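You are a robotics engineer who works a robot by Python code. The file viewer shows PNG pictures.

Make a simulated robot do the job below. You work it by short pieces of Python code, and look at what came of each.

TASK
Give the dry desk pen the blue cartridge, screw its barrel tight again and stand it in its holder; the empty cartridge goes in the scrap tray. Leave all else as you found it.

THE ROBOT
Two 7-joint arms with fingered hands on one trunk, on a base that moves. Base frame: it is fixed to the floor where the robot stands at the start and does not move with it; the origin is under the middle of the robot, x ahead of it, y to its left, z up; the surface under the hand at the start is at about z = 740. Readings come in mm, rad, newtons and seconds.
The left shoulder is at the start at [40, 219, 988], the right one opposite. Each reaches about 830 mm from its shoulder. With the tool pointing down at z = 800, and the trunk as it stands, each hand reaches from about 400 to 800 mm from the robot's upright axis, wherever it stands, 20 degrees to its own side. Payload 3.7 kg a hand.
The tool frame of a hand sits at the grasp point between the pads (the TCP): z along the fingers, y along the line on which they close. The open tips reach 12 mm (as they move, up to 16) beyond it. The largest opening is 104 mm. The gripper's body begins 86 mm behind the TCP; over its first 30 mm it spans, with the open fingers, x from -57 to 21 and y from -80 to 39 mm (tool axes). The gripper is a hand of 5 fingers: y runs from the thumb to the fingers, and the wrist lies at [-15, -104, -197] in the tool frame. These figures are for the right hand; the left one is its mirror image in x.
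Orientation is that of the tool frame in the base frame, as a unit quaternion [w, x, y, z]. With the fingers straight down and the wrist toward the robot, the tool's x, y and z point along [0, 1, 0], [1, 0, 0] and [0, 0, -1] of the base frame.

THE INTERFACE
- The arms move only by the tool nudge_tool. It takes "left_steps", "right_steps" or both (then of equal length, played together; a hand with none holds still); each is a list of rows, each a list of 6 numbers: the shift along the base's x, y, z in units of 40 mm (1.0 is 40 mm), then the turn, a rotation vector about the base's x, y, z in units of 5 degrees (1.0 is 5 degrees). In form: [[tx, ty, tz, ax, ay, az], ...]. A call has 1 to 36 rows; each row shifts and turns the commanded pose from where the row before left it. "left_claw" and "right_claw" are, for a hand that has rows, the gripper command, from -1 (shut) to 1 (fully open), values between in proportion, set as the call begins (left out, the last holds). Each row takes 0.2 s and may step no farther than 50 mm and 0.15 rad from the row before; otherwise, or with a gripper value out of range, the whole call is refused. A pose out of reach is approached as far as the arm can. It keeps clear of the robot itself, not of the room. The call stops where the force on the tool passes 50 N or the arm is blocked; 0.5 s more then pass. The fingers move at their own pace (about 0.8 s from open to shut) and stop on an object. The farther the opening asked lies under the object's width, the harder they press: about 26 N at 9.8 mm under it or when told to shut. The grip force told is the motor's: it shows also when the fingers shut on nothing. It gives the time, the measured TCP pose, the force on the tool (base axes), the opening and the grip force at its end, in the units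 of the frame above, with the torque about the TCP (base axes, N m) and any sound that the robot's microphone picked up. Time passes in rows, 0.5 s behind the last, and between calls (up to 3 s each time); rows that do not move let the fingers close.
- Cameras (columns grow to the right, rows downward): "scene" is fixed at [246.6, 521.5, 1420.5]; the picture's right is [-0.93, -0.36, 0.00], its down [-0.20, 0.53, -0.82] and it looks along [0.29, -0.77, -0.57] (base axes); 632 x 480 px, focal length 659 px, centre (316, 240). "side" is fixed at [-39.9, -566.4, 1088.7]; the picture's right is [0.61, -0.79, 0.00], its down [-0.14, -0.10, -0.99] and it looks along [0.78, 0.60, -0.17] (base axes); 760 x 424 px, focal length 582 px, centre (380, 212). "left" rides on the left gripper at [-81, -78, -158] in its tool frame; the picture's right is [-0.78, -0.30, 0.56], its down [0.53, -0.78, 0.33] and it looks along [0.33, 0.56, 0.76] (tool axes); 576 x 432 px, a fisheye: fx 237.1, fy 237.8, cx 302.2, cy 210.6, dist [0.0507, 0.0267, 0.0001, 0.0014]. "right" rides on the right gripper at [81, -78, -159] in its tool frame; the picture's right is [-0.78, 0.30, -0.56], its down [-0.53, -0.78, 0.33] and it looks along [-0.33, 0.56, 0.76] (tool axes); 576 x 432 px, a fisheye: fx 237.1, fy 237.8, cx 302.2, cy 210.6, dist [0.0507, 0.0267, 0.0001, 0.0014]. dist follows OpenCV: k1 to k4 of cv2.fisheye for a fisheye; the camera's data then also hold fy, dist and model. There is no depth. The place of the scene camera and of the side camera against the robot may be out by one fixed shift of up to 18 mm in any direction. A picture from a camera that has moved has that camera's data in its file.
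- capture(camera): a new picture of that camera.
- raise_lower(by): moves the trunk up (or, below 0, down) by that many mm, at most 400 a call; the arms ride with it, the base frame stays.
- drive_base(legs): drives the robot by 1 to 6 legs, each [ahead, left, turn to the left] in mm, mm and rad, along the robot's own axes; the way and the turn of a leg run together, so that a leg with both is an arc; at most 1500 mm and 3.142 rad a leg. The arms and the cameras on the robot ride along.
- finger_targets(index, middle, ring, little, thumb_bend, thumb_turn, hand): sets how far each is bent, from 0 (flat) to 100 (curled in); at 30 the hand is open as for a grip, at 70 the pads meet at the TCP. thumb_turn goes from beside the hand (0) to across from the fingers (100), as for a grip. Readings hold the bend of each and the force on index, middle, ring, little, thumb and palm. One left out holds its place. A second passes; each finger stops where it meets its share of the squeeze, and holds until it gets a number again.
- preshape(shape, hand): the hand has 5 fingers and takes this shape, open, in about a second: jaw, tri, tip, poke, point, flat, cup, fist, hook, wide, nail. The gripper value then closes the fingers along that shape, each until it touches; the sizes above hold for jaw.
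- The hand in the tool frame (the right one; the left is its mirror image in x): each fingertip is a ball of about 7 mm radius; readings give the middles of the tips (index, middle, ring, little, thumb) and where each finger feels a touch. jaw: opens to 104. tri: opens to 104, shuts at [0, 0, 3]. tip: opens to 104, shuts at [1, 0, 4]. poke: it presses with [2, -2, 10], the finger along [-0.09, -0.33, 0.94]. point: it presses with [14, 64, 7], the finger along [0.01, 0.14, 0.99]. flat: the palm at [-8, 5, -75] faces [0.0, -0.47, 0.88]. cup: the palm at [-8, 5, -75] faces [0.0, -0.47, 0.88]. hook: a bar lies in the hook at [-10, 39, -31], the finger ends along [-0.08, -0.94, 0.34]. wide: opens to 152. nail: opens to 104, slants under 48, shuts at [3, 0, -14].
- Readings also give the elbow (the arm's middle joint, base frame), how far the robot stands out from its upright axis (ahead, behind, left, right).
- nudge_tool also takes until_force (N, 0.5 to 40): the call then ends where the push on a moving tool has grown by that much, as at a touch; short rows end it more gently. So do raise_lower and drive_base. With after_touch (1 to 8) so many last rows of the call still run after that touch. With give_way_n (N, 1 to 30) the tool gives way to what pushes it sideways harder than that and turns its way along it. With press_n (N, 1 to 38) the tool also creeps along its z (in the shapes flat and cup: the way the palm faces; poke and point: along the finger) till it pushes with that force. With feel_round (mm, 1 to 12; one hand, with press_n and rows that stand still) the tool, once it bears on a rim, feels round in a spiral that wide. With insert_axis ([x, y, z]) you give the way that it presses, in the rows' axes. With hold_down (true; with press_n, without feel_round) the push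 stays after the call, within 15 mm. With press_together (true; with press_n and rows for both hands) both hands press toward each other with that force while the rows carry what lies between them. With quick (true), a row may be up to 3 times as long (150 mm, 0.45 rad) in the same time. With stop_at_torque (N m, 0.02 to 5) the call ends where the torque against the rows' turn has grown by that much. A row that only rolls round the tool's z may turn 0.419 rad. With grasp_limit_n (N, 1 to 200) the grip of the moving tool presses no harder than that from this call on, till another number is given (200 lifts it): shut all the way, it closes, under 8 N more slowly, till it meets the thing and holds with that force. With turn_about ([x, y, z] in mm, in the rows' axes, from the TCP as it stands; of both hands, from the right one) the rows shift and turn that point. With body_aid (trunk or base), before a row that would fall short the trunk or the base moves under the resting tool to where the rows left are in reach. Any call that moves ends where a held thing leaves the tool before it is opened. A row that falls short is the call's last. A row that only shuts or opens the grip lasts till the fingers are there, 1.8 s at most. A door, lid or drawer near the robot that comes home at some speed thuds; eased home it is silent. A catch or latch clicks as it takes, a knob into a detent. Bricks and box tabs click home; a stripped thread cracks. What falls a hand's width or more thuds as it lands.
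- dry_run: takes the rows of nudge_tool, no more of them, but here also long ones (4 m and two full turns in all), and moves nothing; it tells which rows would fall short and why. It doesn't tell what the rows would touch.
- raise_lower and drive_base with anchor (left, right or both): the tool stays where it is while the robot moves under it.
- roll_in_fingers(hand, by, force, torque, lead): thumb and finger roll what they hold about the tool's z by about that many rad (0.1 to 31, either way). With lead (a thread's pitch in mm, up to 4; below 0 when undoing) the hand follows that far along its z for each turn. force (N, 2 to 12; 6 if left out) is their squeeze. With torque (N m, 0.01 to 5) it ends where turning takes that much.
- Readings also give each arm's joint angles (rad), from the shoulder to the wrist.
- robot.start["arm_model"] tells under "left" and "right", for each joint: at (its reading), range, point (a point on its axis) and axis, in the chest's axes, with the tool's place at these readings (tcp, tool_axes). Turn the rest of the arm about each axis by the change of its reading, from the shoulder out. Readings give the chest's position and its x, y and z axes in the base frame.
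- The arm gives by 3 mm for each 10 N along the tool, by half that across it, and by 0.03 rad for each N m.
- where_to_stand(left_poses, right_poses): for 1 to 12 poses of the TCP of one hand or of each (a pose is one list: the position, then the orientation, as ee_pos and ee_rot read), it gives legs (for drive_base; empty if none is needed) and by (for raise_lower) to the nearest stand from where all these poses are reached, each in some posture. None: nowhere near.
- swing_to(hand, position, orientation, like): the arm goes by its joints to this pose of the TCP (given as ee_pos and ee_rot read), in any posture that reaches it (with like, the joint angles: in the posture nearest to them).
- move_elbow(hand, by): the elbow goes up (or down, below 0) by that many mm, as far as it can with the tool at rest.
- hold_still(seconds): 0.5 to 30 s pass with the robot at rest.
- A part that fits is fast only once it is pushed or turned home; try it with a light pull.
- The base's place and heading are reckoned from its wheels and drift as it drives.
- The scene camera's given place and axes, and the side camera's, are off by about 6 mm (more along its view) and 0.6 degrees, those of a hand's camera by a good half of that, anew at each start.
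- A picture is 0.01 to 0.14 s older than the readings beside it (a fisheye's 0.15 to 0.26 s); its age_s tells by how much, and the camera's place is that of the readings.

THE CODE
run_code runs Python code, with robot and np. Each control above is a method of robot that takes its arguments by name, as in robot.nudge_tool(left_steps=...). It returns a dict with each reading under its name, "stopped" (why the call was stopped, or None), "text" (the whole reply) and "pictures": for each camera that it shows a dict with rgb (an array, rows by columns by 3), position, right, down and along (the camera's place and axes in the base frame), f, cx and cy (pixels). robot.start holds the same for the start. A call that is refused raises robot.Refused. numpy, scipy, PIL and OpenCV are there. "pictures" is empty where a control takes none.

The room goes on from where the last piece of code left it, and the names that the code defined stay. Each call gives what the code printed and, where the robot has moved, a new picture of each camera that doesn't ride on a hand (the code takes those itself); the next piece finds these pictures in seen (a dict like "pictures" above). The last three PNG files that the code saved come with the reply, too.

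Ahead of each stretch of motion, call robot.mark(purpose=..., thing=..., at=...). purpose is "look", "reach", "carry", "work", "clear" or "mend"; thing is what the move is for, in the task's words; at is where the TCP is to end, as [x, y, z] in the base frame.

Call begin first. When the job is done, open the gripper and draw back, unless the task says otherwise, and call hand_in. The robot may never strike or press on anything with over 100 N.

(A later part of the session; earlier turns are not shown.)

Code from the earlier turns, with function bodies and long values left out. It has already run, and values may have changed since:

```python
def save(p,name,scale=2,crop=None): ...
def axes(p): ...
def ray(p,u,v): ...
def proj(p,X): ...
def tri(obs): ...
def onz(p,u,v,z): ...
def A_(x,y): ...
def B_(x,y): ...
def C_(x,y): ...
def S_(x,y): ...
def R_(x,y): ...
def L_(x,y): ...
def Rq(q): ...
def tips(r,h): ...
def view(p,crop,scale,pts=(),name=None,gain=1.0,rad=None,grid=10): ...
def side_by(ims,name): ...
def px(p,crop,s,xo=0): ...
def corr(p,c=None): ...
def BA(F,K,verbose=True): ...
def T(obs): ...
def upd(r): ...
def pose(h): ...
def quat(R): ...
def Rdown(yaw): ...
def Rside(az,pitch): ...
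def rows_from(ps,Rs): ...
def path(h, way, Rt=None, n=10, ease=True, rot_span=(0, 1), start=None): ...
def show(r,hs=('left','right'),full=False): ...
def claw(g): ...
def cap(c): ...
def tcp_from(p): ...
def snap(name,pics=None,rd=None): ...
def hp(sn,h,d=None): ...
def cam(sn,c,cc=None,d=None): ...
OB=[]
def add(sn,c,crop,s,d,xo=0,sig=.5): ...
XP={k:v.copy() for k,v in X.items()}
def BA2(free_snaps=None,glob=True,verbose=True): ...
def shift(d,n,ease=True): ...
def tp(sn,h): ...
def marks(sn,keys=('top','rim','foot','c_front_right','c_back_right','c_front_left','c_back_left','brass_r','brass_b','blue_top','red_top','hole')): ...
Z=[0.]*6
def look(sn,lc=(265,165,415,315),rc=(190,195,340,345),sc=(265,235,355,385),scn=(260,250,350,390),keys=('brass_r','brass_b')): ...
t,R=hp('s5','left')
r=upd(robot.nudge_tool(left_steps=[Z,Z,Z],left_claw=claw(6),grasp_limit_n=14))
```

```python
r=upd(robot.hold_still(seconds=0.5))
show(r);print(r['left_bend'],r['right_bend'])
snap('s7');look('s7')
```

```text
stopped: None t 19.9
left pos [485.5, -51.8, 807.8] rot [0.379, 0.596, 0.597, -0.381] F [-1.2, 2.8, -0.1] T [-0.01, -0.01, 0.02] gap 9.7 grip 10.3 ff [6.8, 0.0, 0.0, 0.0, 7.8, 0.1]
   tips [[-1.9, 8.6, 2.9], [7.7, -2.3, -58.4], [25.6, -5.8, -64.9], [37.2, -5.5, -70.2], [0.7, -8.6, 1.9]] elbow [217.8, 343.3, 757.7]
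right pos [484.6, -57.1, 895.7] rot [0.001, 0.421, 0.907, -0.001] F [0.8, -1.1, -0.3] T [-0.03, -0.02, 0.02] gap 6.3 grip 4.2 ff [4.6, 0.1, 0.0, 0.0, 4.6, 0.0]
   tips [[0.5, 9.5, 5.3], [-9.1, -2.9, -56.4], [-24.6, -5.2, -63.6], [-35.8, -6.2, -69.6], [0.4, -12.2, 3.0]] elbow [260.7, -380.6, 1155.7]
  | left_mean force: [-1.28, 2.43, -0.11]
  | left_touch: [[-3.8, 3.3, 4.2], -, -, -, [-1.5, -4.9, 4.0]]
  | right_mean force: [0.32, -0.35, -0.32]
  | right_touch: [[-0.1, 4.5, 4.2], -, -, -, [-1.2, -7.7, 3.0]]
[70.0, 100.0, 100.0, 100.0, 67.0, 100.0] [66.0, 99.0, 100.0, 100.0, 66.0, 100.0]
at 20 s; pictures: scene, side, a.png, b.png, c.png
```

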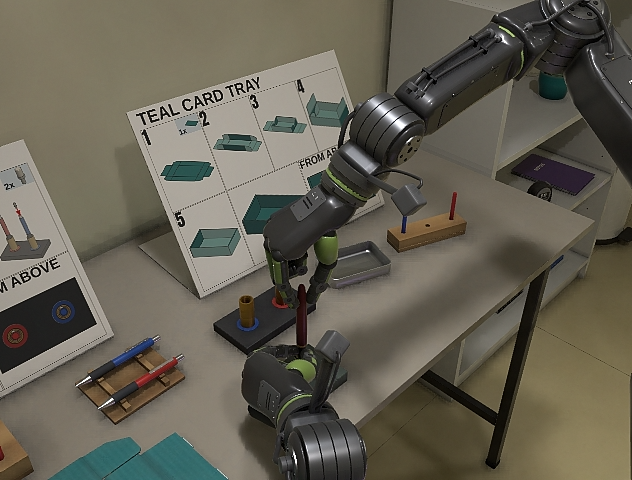

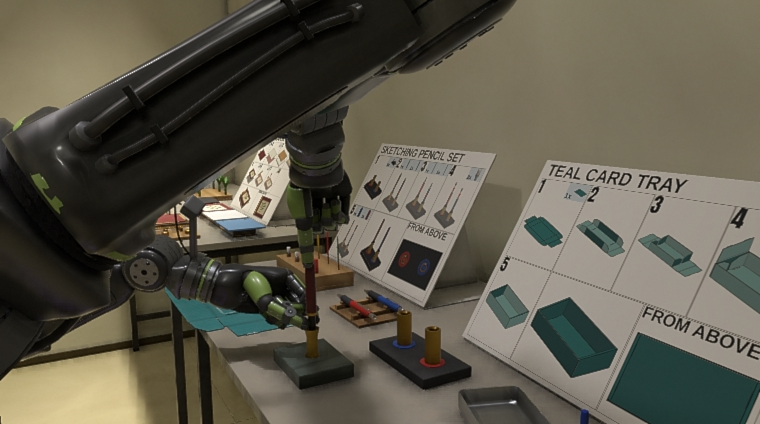

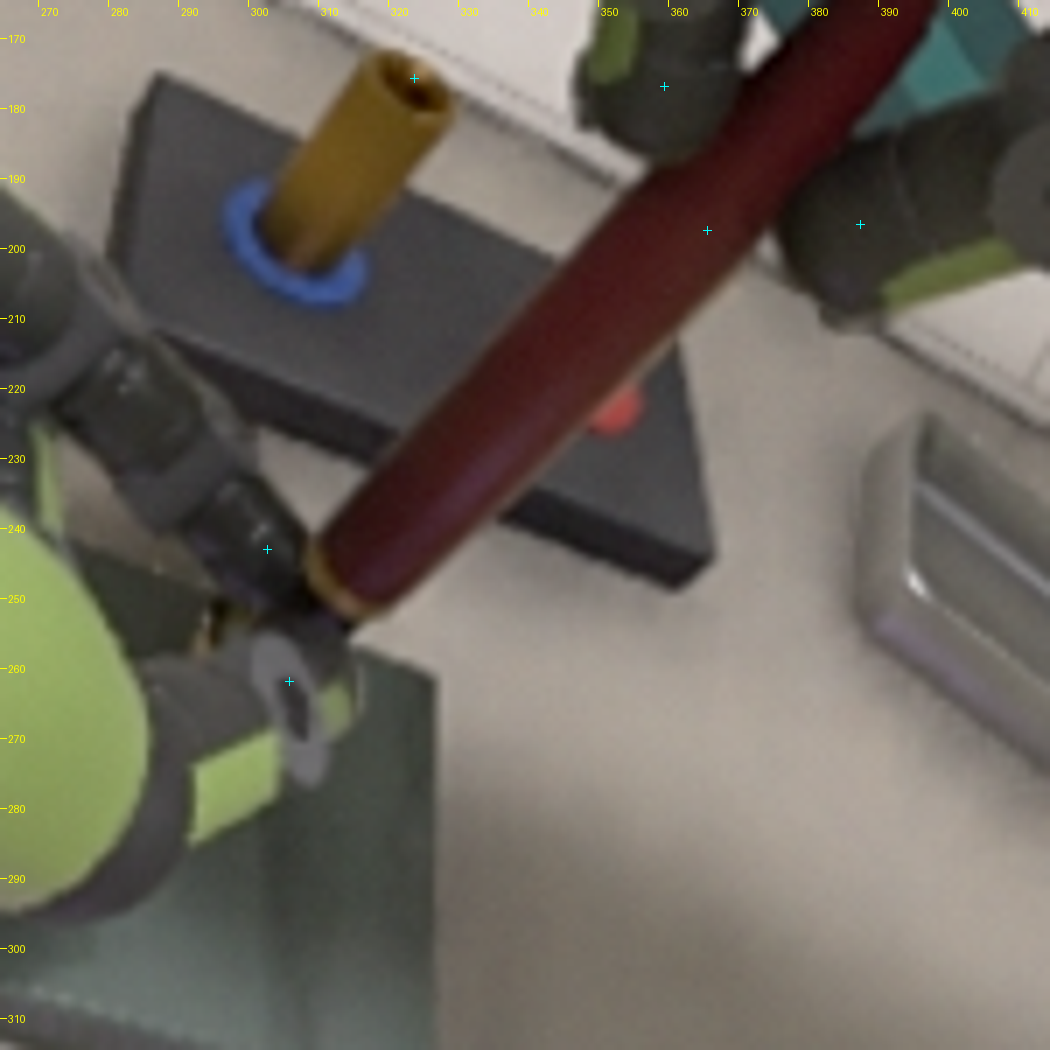

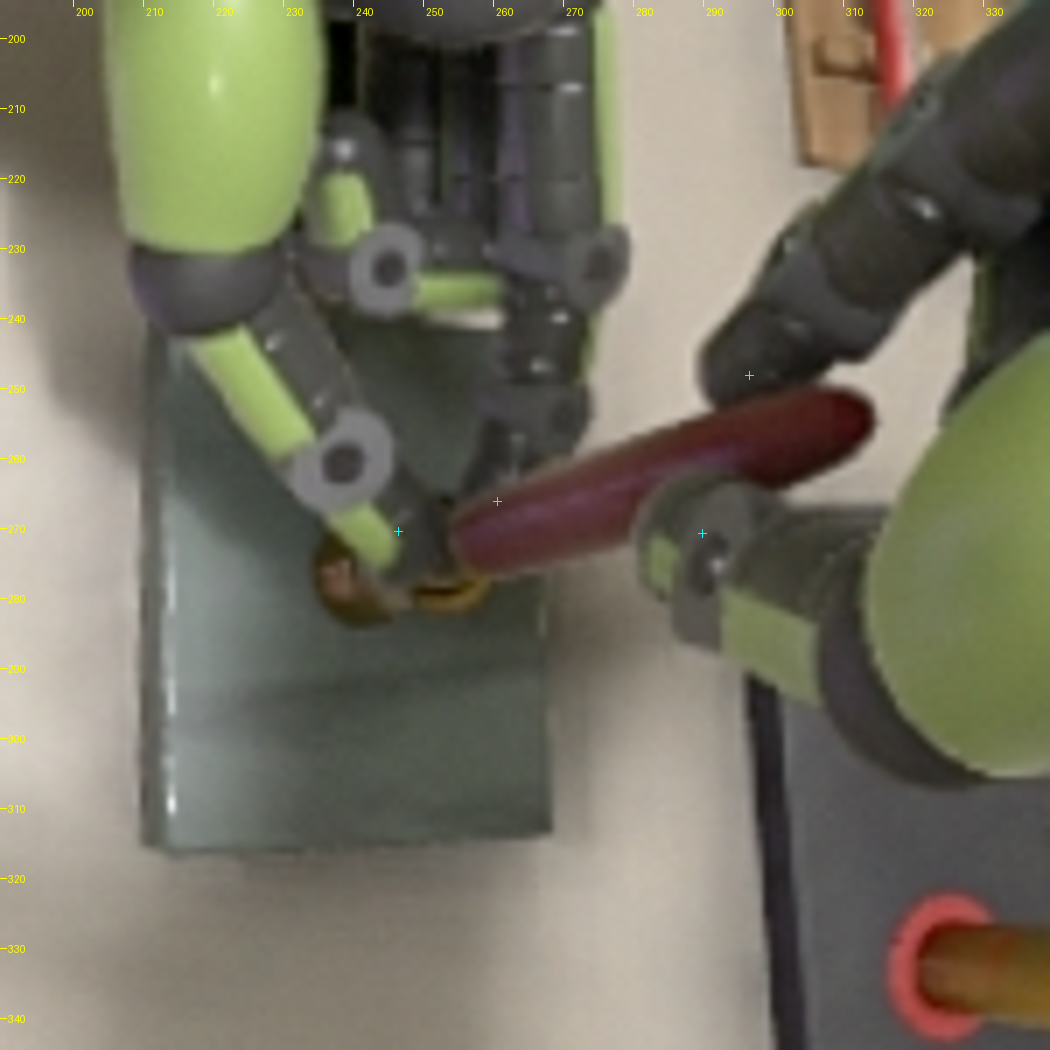

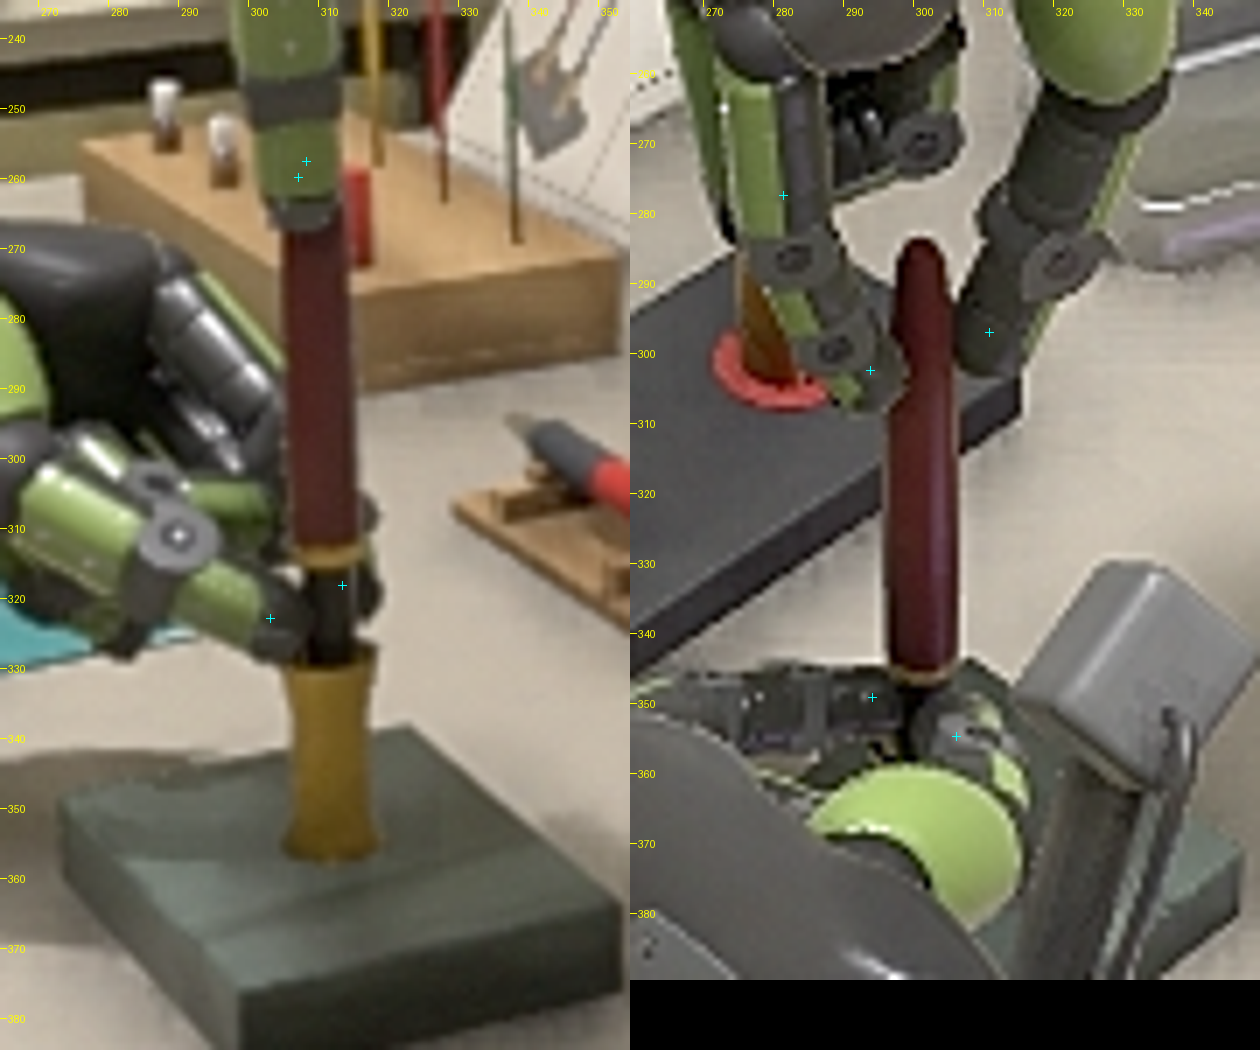

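```python
robot.mark(purpose='mend',thing='desk pen section',at=[486.3,-55.8,808.6])
r=upd(robot.nudge_tool(left_steps=[Z]+shift([0.3,-2.6,0.6],2),left_claw=claw(16)))
show(r)
snap('s8');look('s8',lc=(270,215,345,290),rc=(215,225,290,300),sc=(280,295,340,345),scn=(275,325,335,375))
side_by([view(cam('s8','side'),(280,295,340,345),12,marks('s8',()),gain=1.8),view(cam('s8','scene'),(275,325,335,375),12,marks('s8',()),gain=1.8)],'c.png')
```

```text
stopped: None t 21.4
left pos [486.9, -55.0, 807.1] rot [0.378, 0.596, 0.597, -0.381] F [0.4, 0.4, -0.3] T [0.01, -0.01, 0.01] gap 15.7 grip 0.1 ff [0.4, 0.1, 0.0, 0.1, 0.6, 0.0]
   tips [[-0.8, 10.7, 3.1], [7.7, -2.3, -58.4], [25.6, -5.8, -64.9], [37.2, -5.5, -70.2], [-0.3, -13.6, 2.2]] elbow [218.7, 344.8, 758.2]
right pos [484.7, -57.3, 895.7] rot [0.0, 0.421, 0.907, 0.0] F [0.0, -0.6, -0.4] T [-0.01, 0.0, 0.01] gap 6.3 grip 4.4 ff [4.6, 0.1, 0.0, 0.1, 4.5, 0.0]
   tips [[0.5, 9.5, 5.3], [-9.1, -2.9, -56.4], [-24.6, -5.2, -63.6], [-35.8, -6.2, -69.6], [0.4, -12.2, 3.0]] elbow [260.7, -380.6, 1155.7]
  | left_touch: [[-1.5, 4.5, 3.0], -, -, -, [-1.5, -6.5, 3.1]]
  | right_touch: [[-0.9, 4.5, 4.6], -, -, -, [-1.0, -7.6, 3.2]]
  | left joints allow a turn about the tool's z of: [0.524, -2.269]
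at 21 s; pictures: scene, side, a.png, b.png, c.png
```

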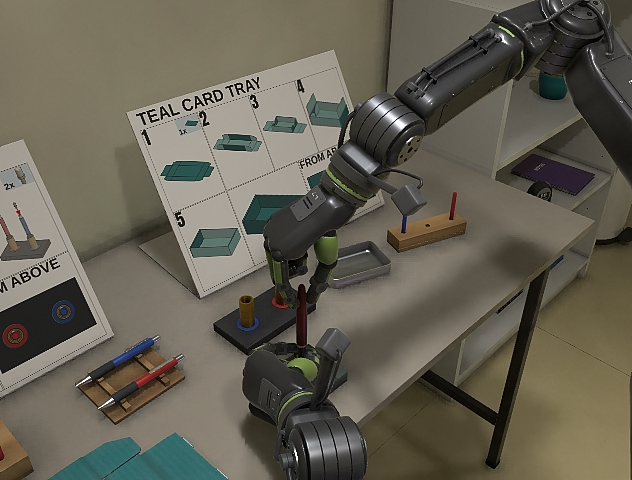

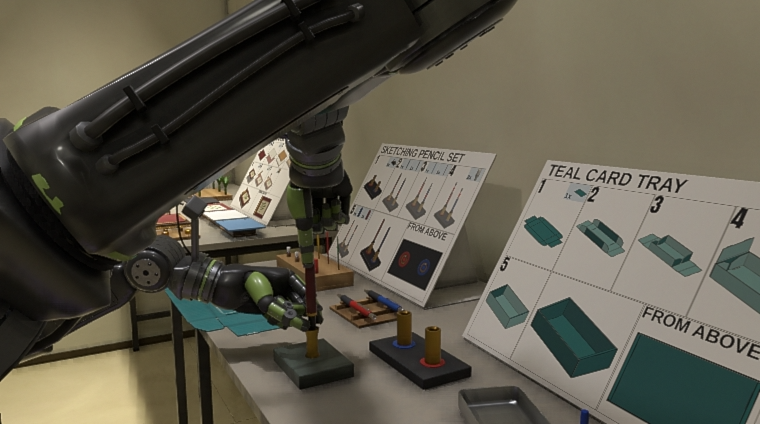

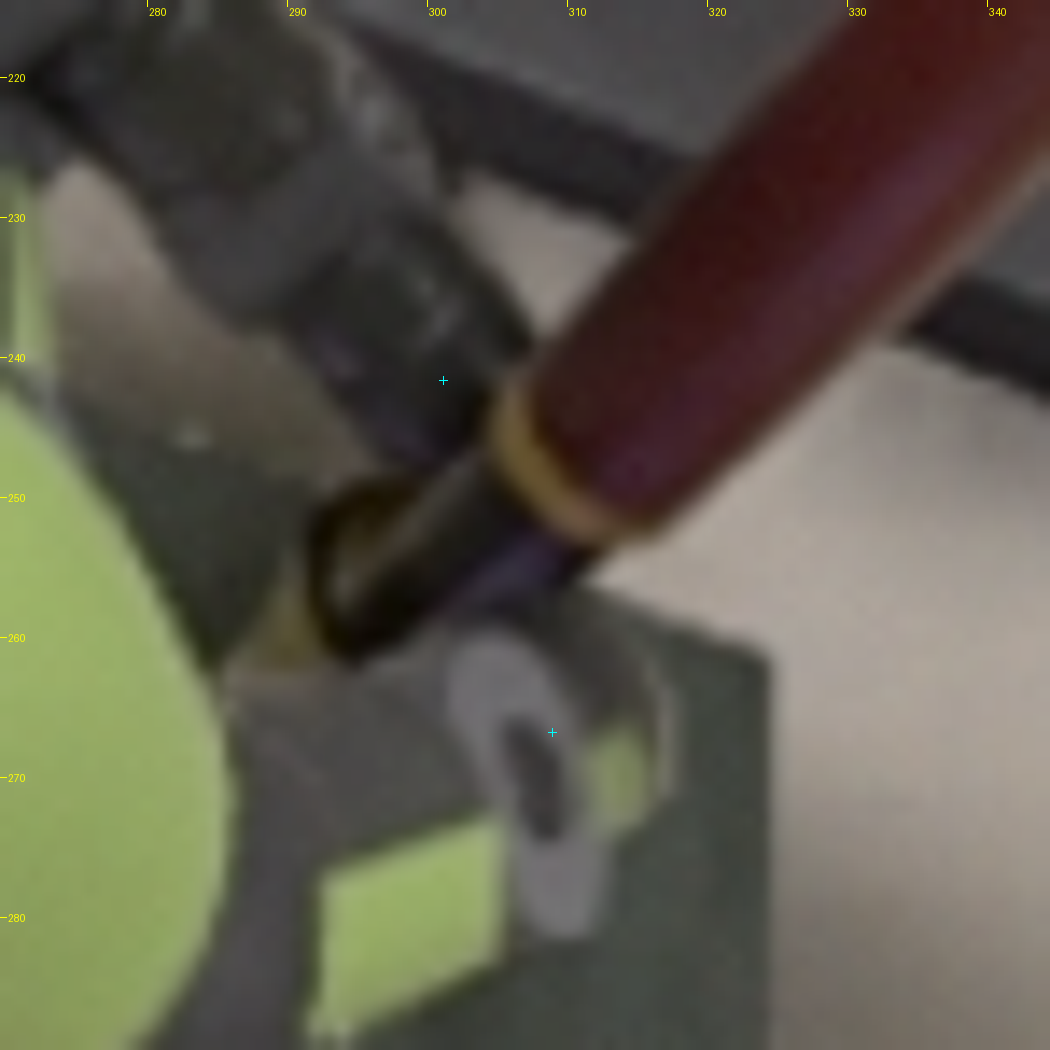

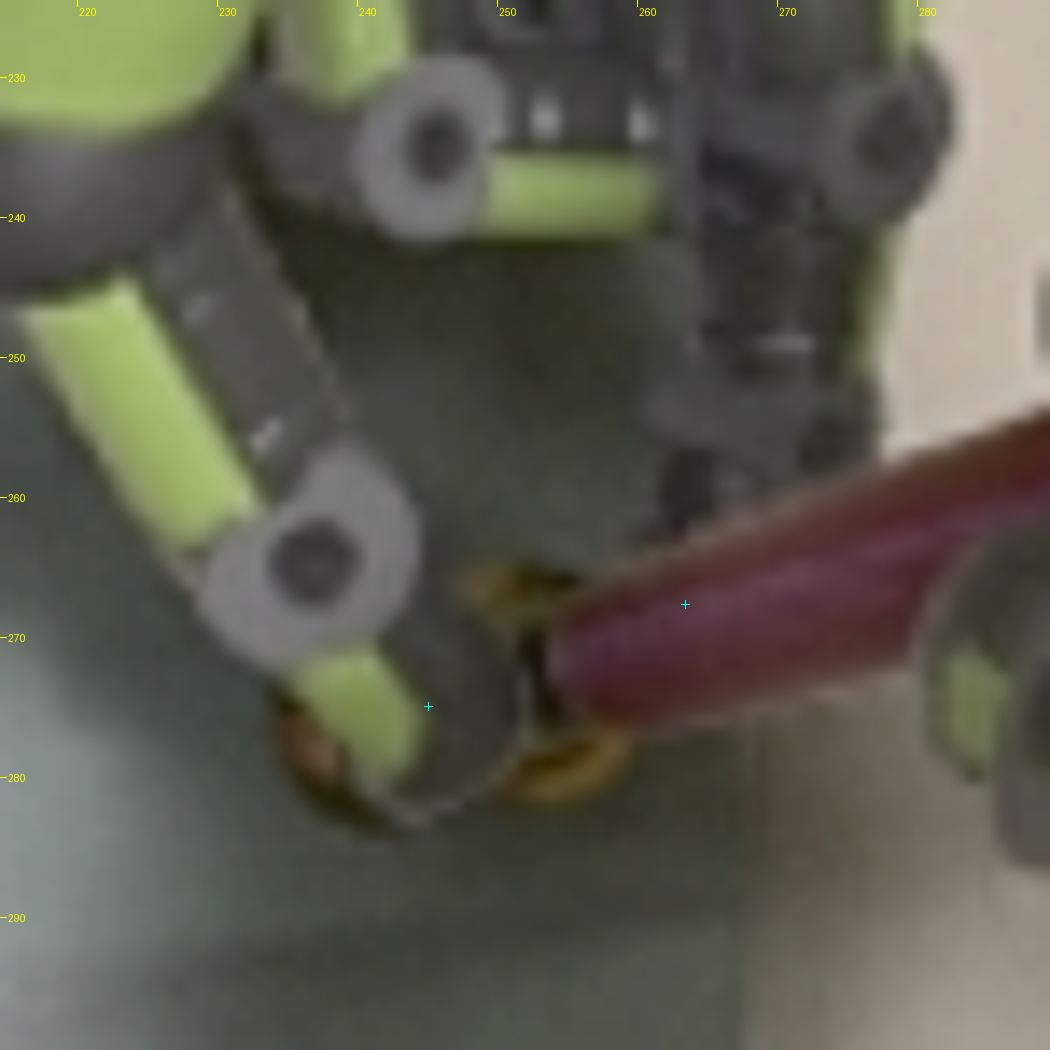

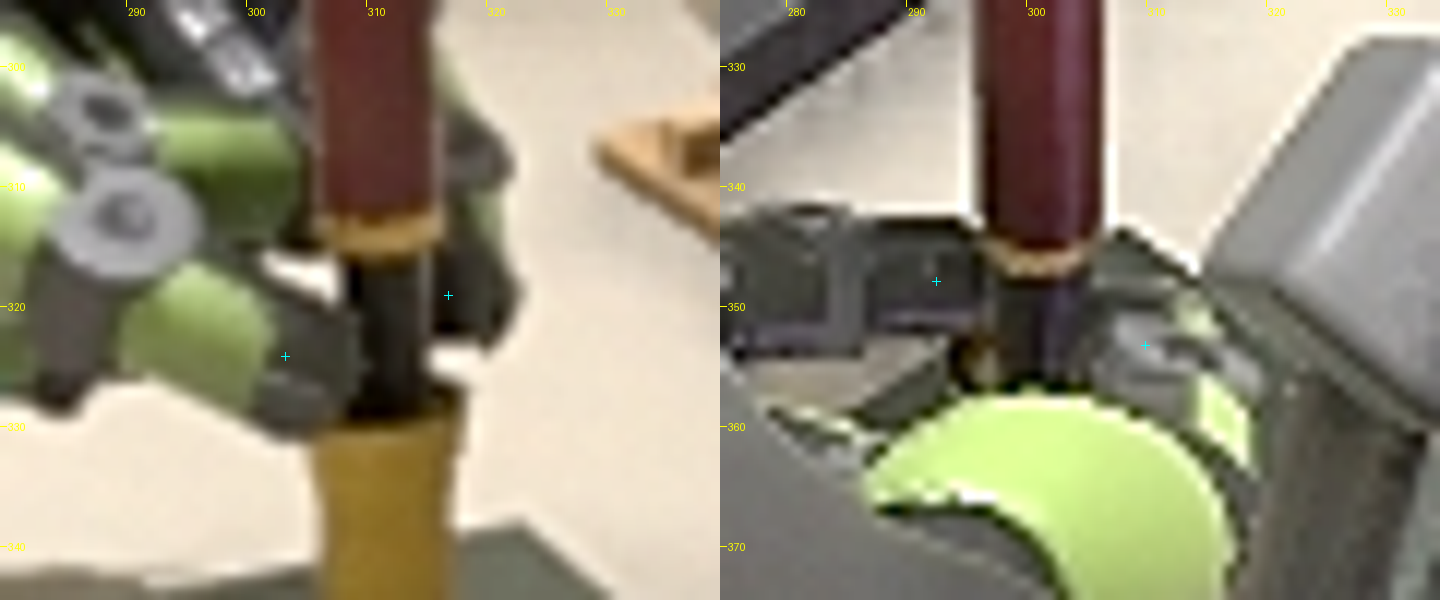

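```python
robot.mark(purpose='work',thing='desk pen section',at=[486.9,-55.7,807.6])
r=upd(robot.nudge_tool(left_steps=shift([0,-0.7,0.5],1)))
show(r,('left',))
r=upd(robot.nudge_tool(left_steps=[Z,Z,Z],left_claw=claw(3),grasp_limit_n=7))
show(r);print(r['left_bend'])
def look2(sn):
    m=marks(sn,())
    side_by([view(cam(sn,'left'),(270,215,345,290),8,m,gain=1.8),view(cam(sn,'right'),(215,225,290,300),8,m,gain=1.6)],'a.png')
    side_by([view(cam(sn,'side'),(280,295,340,345),12,m,gain=1.8),view(cam(sn,'scene'),(275,325,335,375),12,m,gain=1.8)],'b.png')
snap('s9');look2('s9')
```

```text
stopped: None t 22.0
left pos [485.7, -55.0, 807.9] rot [0.379, 0.596, 0.597, -0.381] F [-0.6, 0.3, -0.7] T [-0.02, -0.03, -0.02] gap 15.8 grip 0.1 ff [0.3, 0.1, 0.0, 0.0, 0.6, 0.1]
   tips [[-0.8, 10.7, 3.1], [7.7, -2.3, -58.4], [25.6, -5.8, -64.9], [37.2, -5.5, -70.2], [-0.3, -13.6, 2.2]] elbow [220.5, 340.2, 752.5]
  | left_touch: [[-2.5, 4.0, 3.3], -, -, -, [-1.1, -6.4, 2.1]]
  | right_touch: [[-0.1, 4.2, 4.8], -, -, -, [-1.1, -6.4, 3.4]]
  | left joints allow a turn about the tool's z of: [0.524, -2.269]
stopped: None t 23.3
left pos [486.1, -55.3, 807.8] rot [0.378, 0.596, 0.597, -0.381] F [0.1, 0.2, -0.1] T [0.0, -0.01, 0.02] gap 11.5 grip 7.4 ff [4.3, 0.0, 0.1, 0.0, 5.1, 0.0]
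   tips [[-1.0, 9.2, 2.9], [7.7, -3.7, -58.1], [25.6, -5.8, -64.9], [37.2, -5.5, -70.2], [-0.6, -12.4, 1.8]] elbow [220.5, 340.2, 752.5]
right pos [484.7, -57.3, 895.8] rot [0.001, 0.421, 0.907, -0.001] F [0.4, -0.7, -0.2] T [-0.04, -0.02, -0.01] gap 7.9 grip 4.2 ff [4.7, 0.1, 0.1, 0.0, 4.6, 0.1]
   tips [[1.5, 8.7, 4.4], [-9.1, -2.9, -56.4], [-24.6, -5.2, -63.6], [-35.8, -6.2, -69.6], [0.0, -13.2, 2.9]] elbow [260.7, -380.6, 1155.7]
  | left_mean force: [-0.67, 0.54, -0.13]
  | left_touch: [[-2.7, 3.6, 3.5], -, -, -, [-1.2, -5.9, 2.2]]
  | right_mean force: [0.01, -0.01, 0.21]
  | right_touch: [[0.3, 4.1, 5.3], -, -, -, [-0.7, -7.2, 3.1]]
  | left joints allow a turn about the tool's z of: [0.524, -2.269]
[69.0, 100.0, 100.0, 100.0, 65.0, 100.0]
at 23 s; pictures: scene, side, a.png, b.png
```

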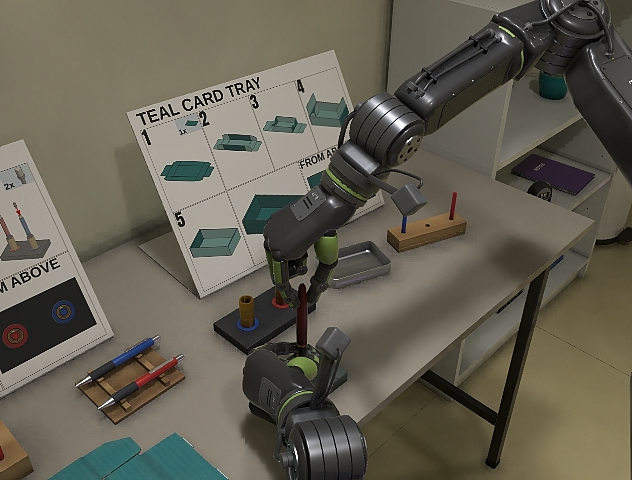

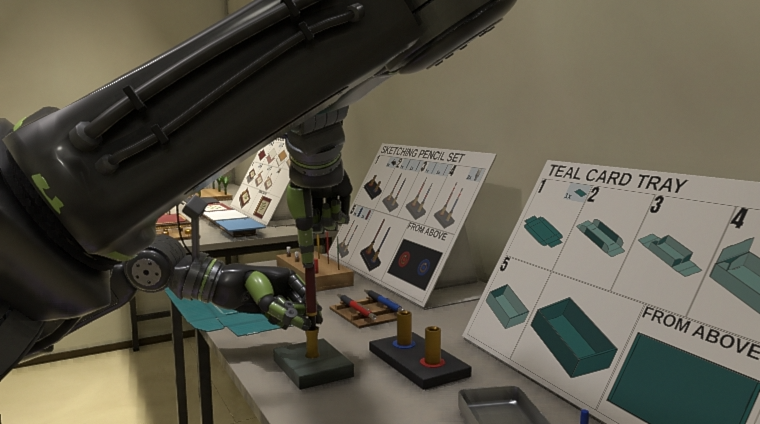

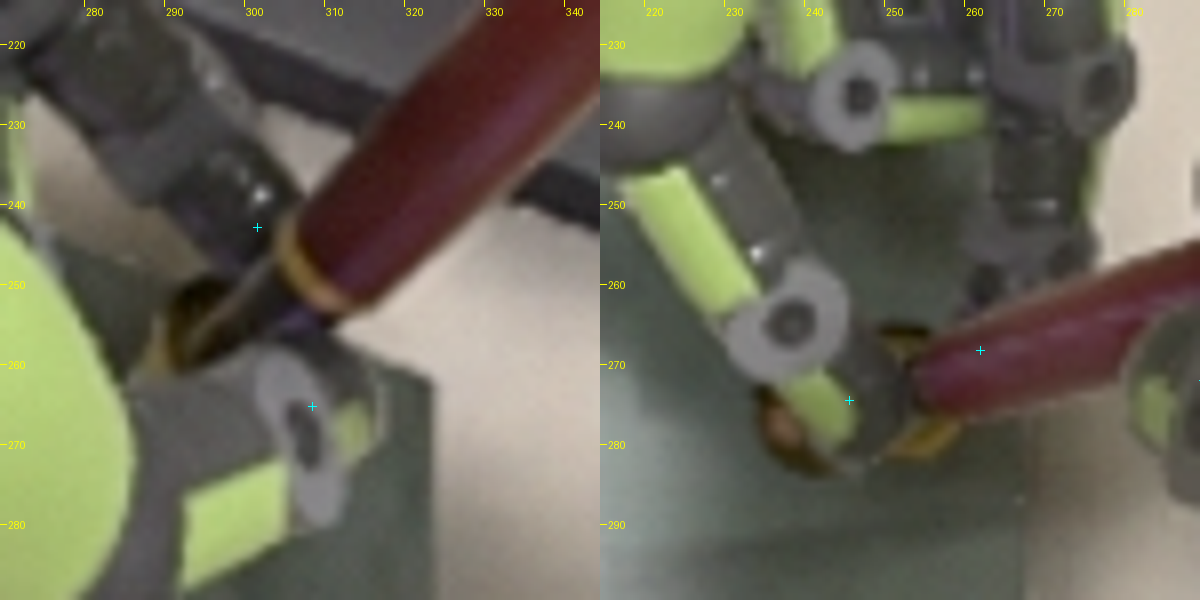

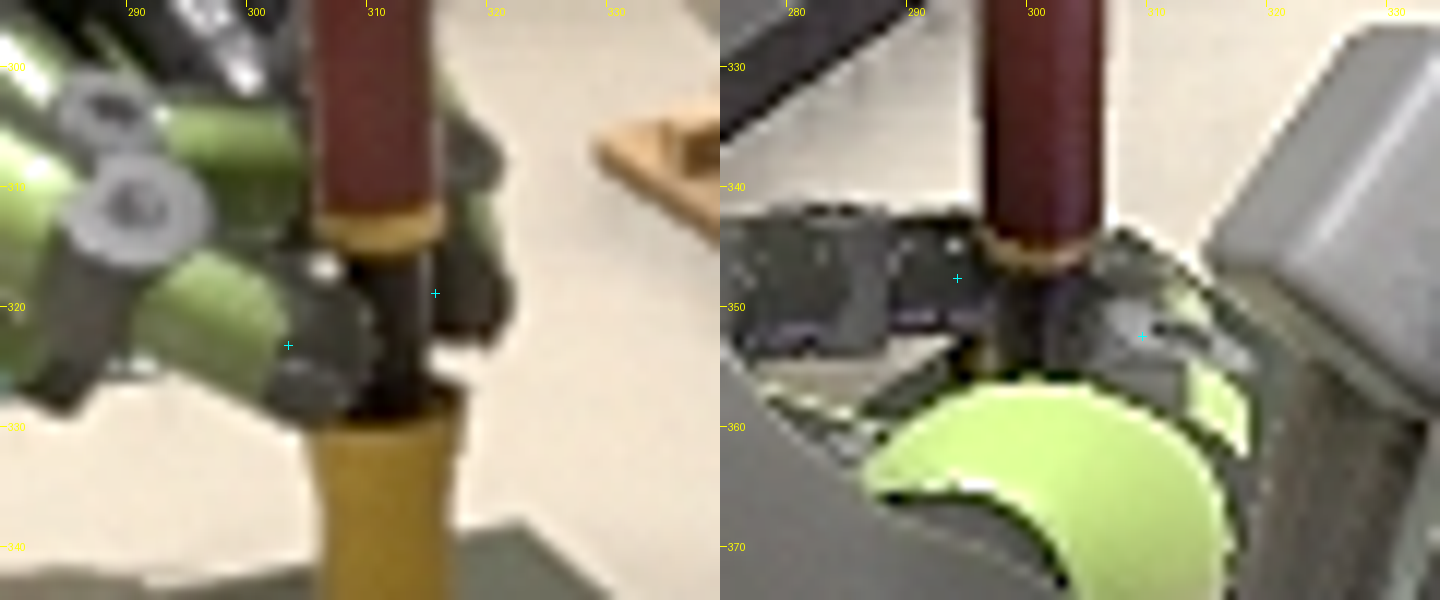

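```python
r=upd(robot.nudge_tool(left_steps=[Z,Z,Z,Z],grasp_limit_n=13))
show(r);print(r['left_bend'])
snap('s10');look2('s10')
```

```text
stopped: None t 24.2
left pos [486.0, -55.0, 808.0] rot [0.378, 0.596, 0.597, -0.381] F [-1.3, 2.0, 0.2] T [0.0, -0.01, 0.02] gap 9.4 grip 13.3 ff [9.6, 0.0, 0.0, 0.0, 10.9, 0.0]
   tips [[-1.2, 7.4, 2.7], [7.9, -2.8, -59.1], [24.5, -3.7, -65.7], [36.8, -5.6, -70.8], [0.0, -9.8, 2.0]] elbow [220.5, 340.2, 752.5]
right pos [484.6, -57.2, 895.9] rot [0.001, 0.421, 0.907, -0.001] F [0.8, -0.8, -0.7] T [-0.03, 0.01, -0.01] gap 7.9 grip 4.2 ff [4.5, 0.1, 0.0, 0.1, 4.5, 0.0]
   tips [[1.5, 8.7, 4.4], [-9.1, -2.9, -56.4], [-24.6, -5.2, -63.6], [-35.8, -6.2, -69.6], [0.5, -13.3, 2.9]] elbow [260.7, -380.6, 1155.7]
  | left_mean force: [-0.88, 1.1, -0.07]
  | left_touch: [[-1.7, 4.2, 3.6], -, -, -, [-1.4, -6.2, 3.4]]
  | right_mean force: [0.25, 0.03, 0.64]
  | right_touch: [[0.2, 4.3, 3.9], -, -, -, [-0.6, -7.1, 2.4]]
  | left joints allow a turn about the tool's z of: [0.524, -2.269]
[70.0, 100.0, 100.0, 100.0, 66.0, 100.0]
at 24 s; pictures: scene, side, a.png, b.png
```

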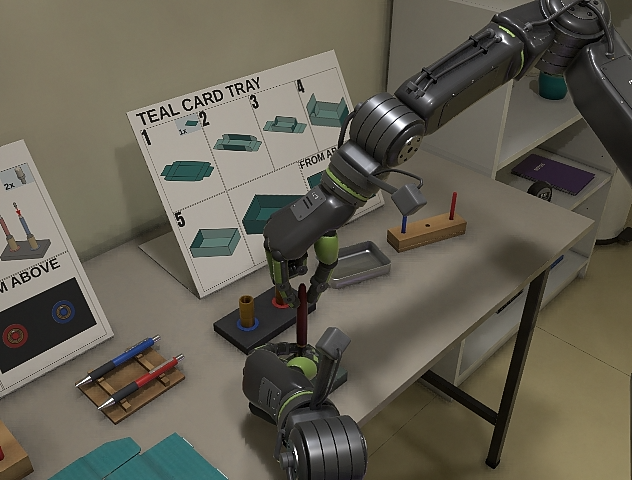

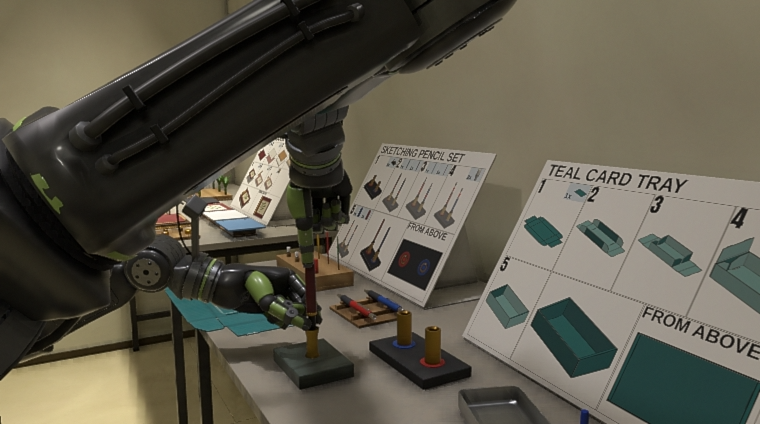

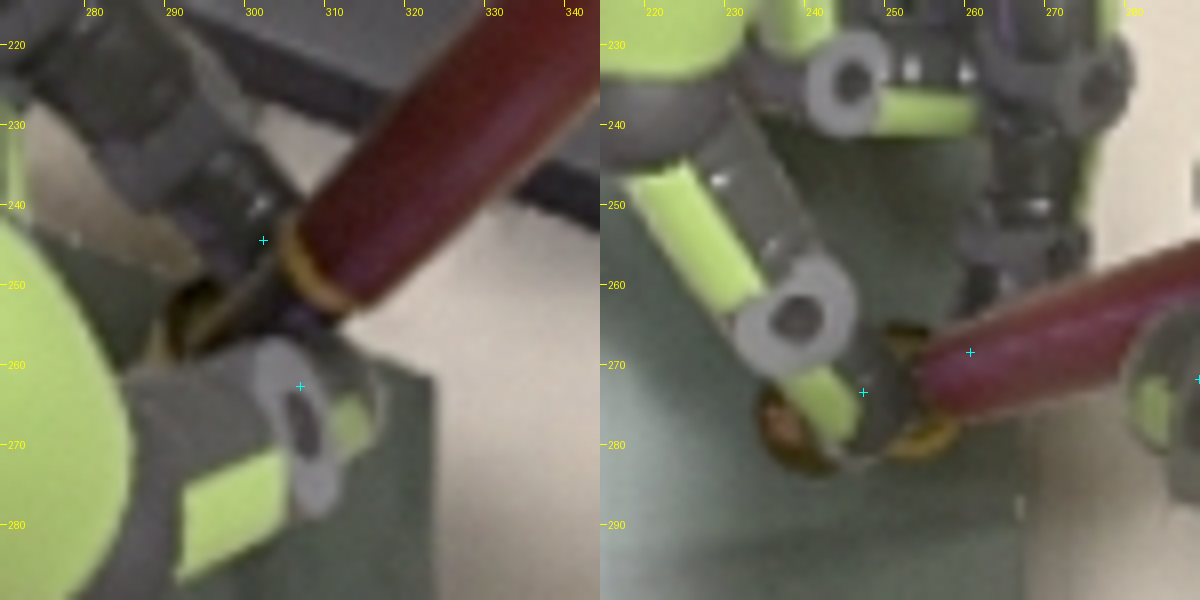

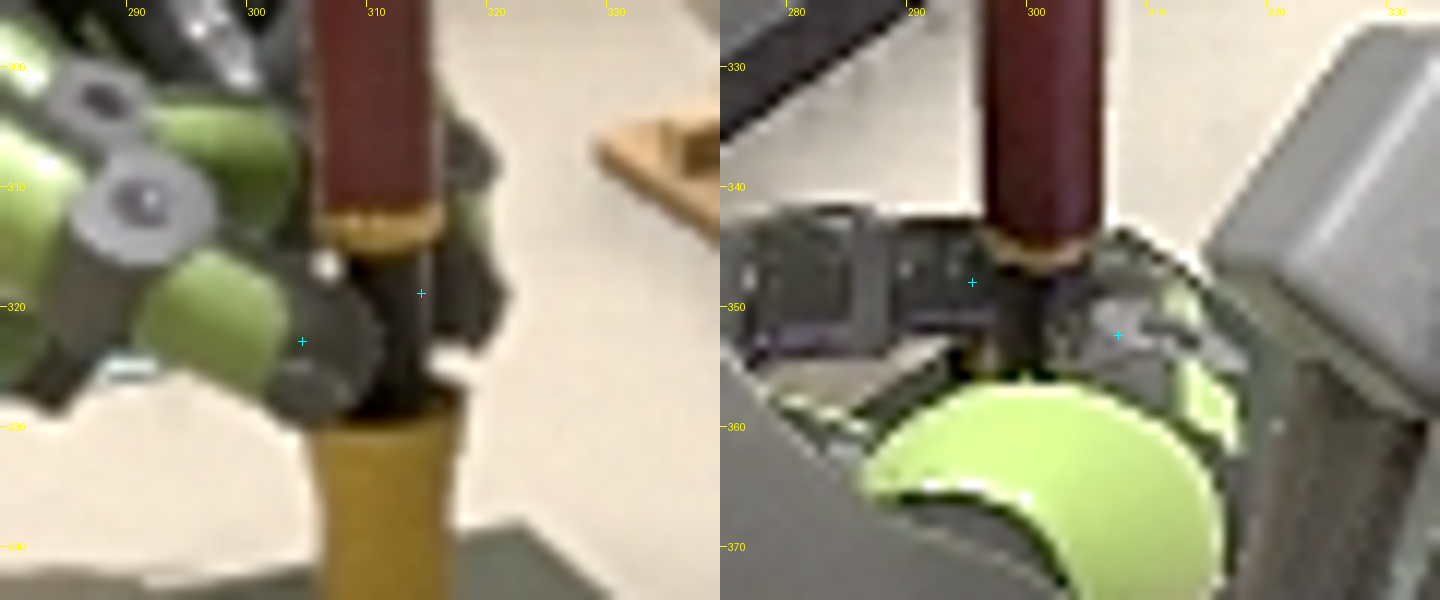

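```python
robot.mark(purpose='mend',thing='desk pen section',at=[485.5,-56.8,808])
r=upd(robot.nudge_tool(left_steps=[Z]+shift([-0.5,-1.5,0.2],1),left_claw=claw(20)))
show(r,('left',))
robot.mark(purpose='work',thing='desk pen section',at=[485.5,-56.8,808])
r=upd(robot.nudge_tool(left_steps=[Z,Z,Z,Z],left_claw=claw(3),grasp_limit_n=7.5))
show(r);print(r['left_bend'])
snap('s11');look2('s11')
```

```text
stopped: None t 25.7
left pos [485.5, -58.5, 807.5] rot [0.378, 0.596, 0.597, -0.381] F [0.2, 0.5, 0.6] T [-0.04, -0.03, 0.04] gap 18.5 grip 0.0 ff [0.0, 0.0, 0.0, 0.0, 0.1, 0.1]
   tips [[-0.6, 17.4, 4.3], [8.8, -3.7, -50.4], [25.6, -6.9, -56.8], [36.3, -7.8, -64.3], [0.2, -18.6, 3.4]] elbow [221.1, 338.3, 754.5]
  | right_touch: [[0.4, 3.7, 5.5], -, -, -, [-0.9, -7.5, 3.2]]
  | left joints allow a turn about the tool's z of: [0.524, -2.269]
stopped: None t 27.9
left pos [485.3, -58.2, 807.5] rot [0.378, 0.596, 0.597, -0.381] F [-1.5, -2.2, -0.4] T [-0.01, 0.01, 0.01] gap 7.3 grip 7.6 ff [6.0, 0.0, 0.1, 0.0, 6.2, 0.0]
   tips [[-0.5, 8.4, 3.9], [10.3, -1.7, -57.8], [25.3, -4.4, -65.2], [37.1, -5.5, -70.0], [-0.1, -10.8, 3.1]] elbow [223.2, 340.2, 755.5]
right pos [484.7, -57.5, 895.9] rot [0.001, 0.421, 0.907, 0.0] F [0.2, 1.5, 0.4] T [0.02, -0.02, 0.01] gap 7.9 grip 4.7 ff [4.9, 0.0, 0.0, 0.1, 4.6, 0.0]
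   tips [[1.5, 8.7, 4.4], [-9.1, -2.9, -56.4], [-24.6, -5.2, -63.6], [-35.8, -6.2, -69.6], [0.5, -13.3, 2.9]] elbow [260.7, -380.6, 1155.7]
  | left_mean force: [-0.4, -0.99, 0.09]
  | left_touch: [[-0.7, 3.5, 3.5], -, -, -, [-0.1, -5.8, 2.6]]
  | right_mean force: [0.27, 0.0, 0.07]
  | right_touch: [[0.1, 3.8, 4.8], -, -, -, [-1.0, -6.8, 2.7]]
  | left joints allow a turn about the tool's z of: [0.524, -2.269]
[68.0, 100.0, 100.0, 100.0, 67.0, 100.0]
at 28 s; pictures: scene, side, a.png, b.png
```

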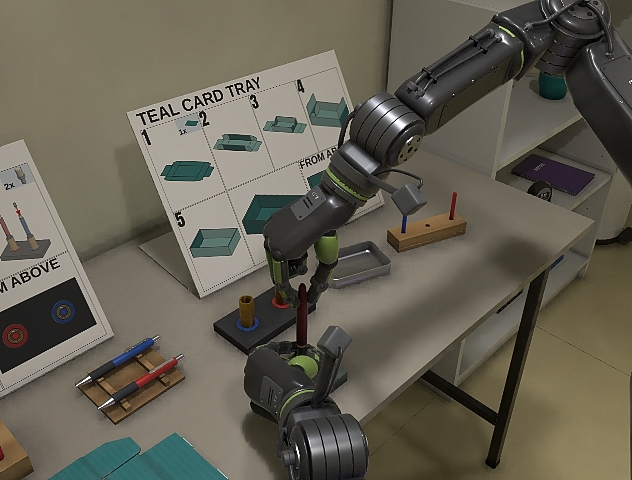

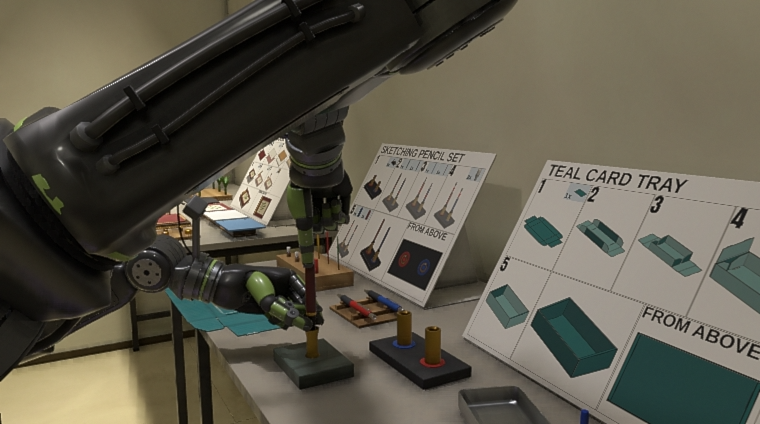

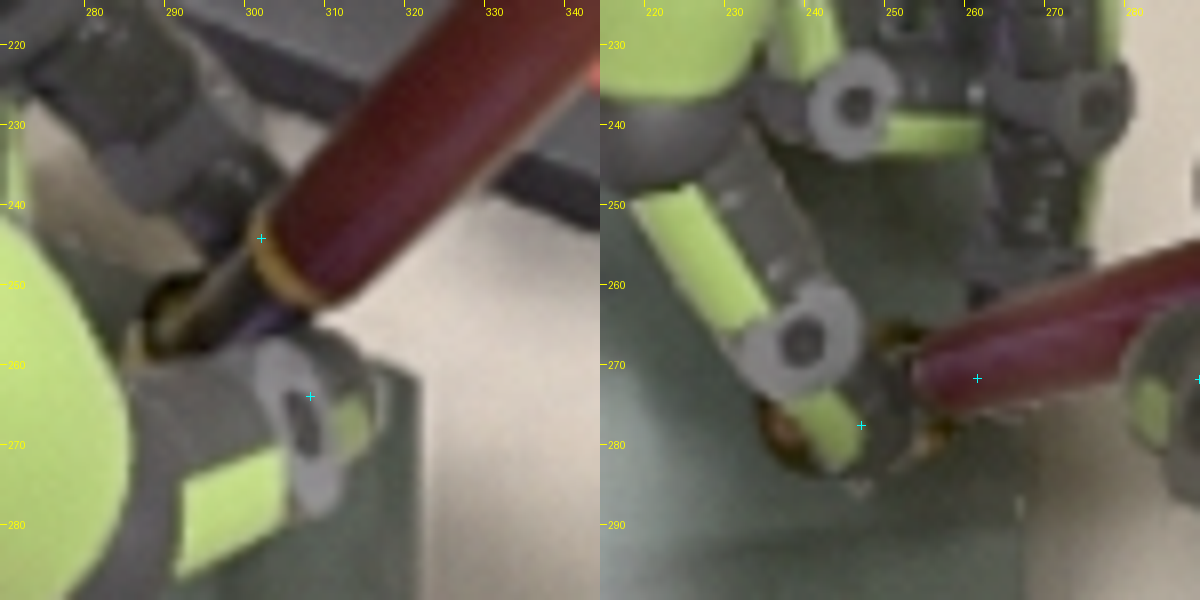

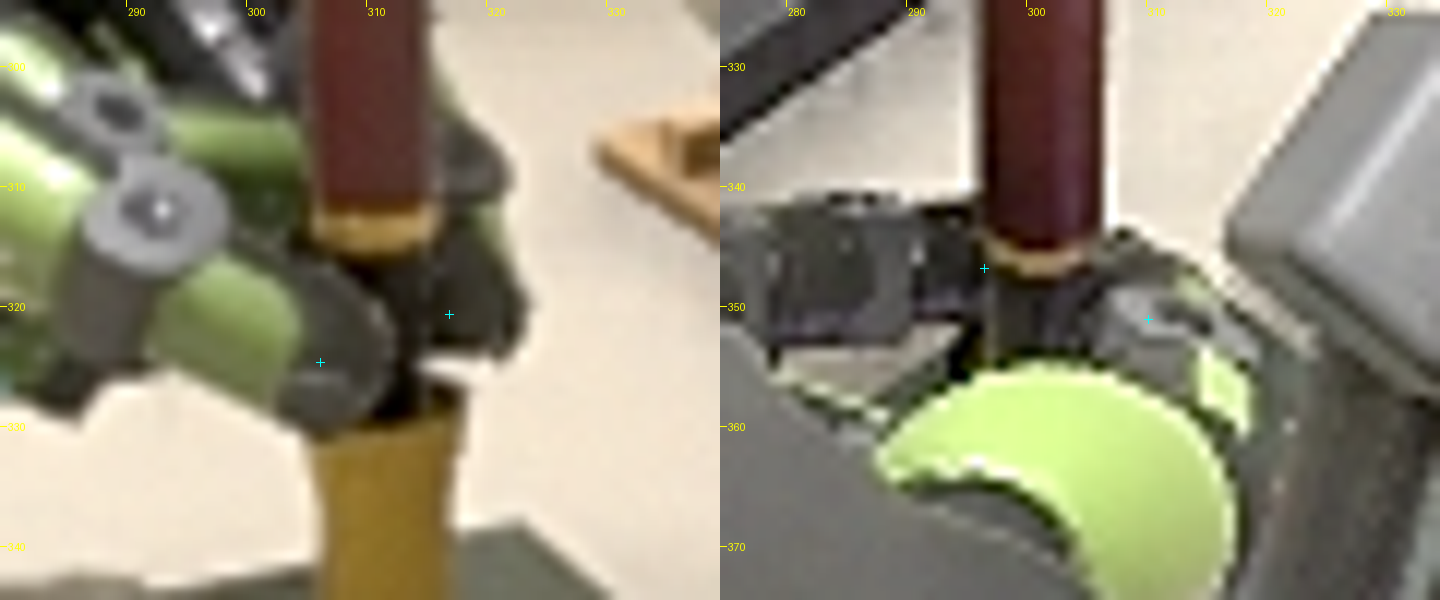

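```python
robot.mark(purpose='work',thing='desk pen barrel',at=[484.7,-57.5,896])
r=upd(robot.roll_in_fingers(hand='right',by=-3.2,force=6))
show(r)
snap('s12');look('s12',lc=(265,150,415,300))
```

```text
stopped: None t 36.8
left pos [485.6, -58.4, 807.8] rot [0.378, 0.596, 0.597, -0.381] F [0.3, -1.7, -0.1] T [-0.01, 0.06, 0.03] gap 8.6 grip 7.6 ff [6.5, 0.1, 0.0, 0.0, 6.2, 0.0]
   tips [[-0.5, 8.4, 3.9], [10.3, -1.7, -57.8], [25.0, -3.6, -65.5], [36.6, -4.1, -71.5], [0.0, -10.6, 2.1]] elbow [220.8, 335.0, 752.2]
right pos [485.9, -58.5, 895.3] rot [0.001, 0.421, 0.907, 0.0] F [0.0, 0.6, -0.4] T [0.03, 0.02, 0.03] gap 18.9 grip 0.0 ff [0.4, 0.0, 0.0, 0.0, 0.0, 0.0]
   tips [[1.7, 12.4, 3.4], [-7.9, -3.3, -48.6], [-25.2, -5.7, -57.7], [-36.2, -7.7, -62.6], [1.1, -17.2, 2.2]] elbow [257.6, -378.1, 1152.4]
  | left_touch: [[-2.4, 5.3, 2.3], -, -, -, [0.5, -5.2, 1.7]]
  | right_touch: [[-3.3, 9.4, 5.6], -, -, -, -]
  | fingers rolled: -3.281
  | strokes: 4
at 37 s; pictures: scene, side, a.png, b.png, c.png
```

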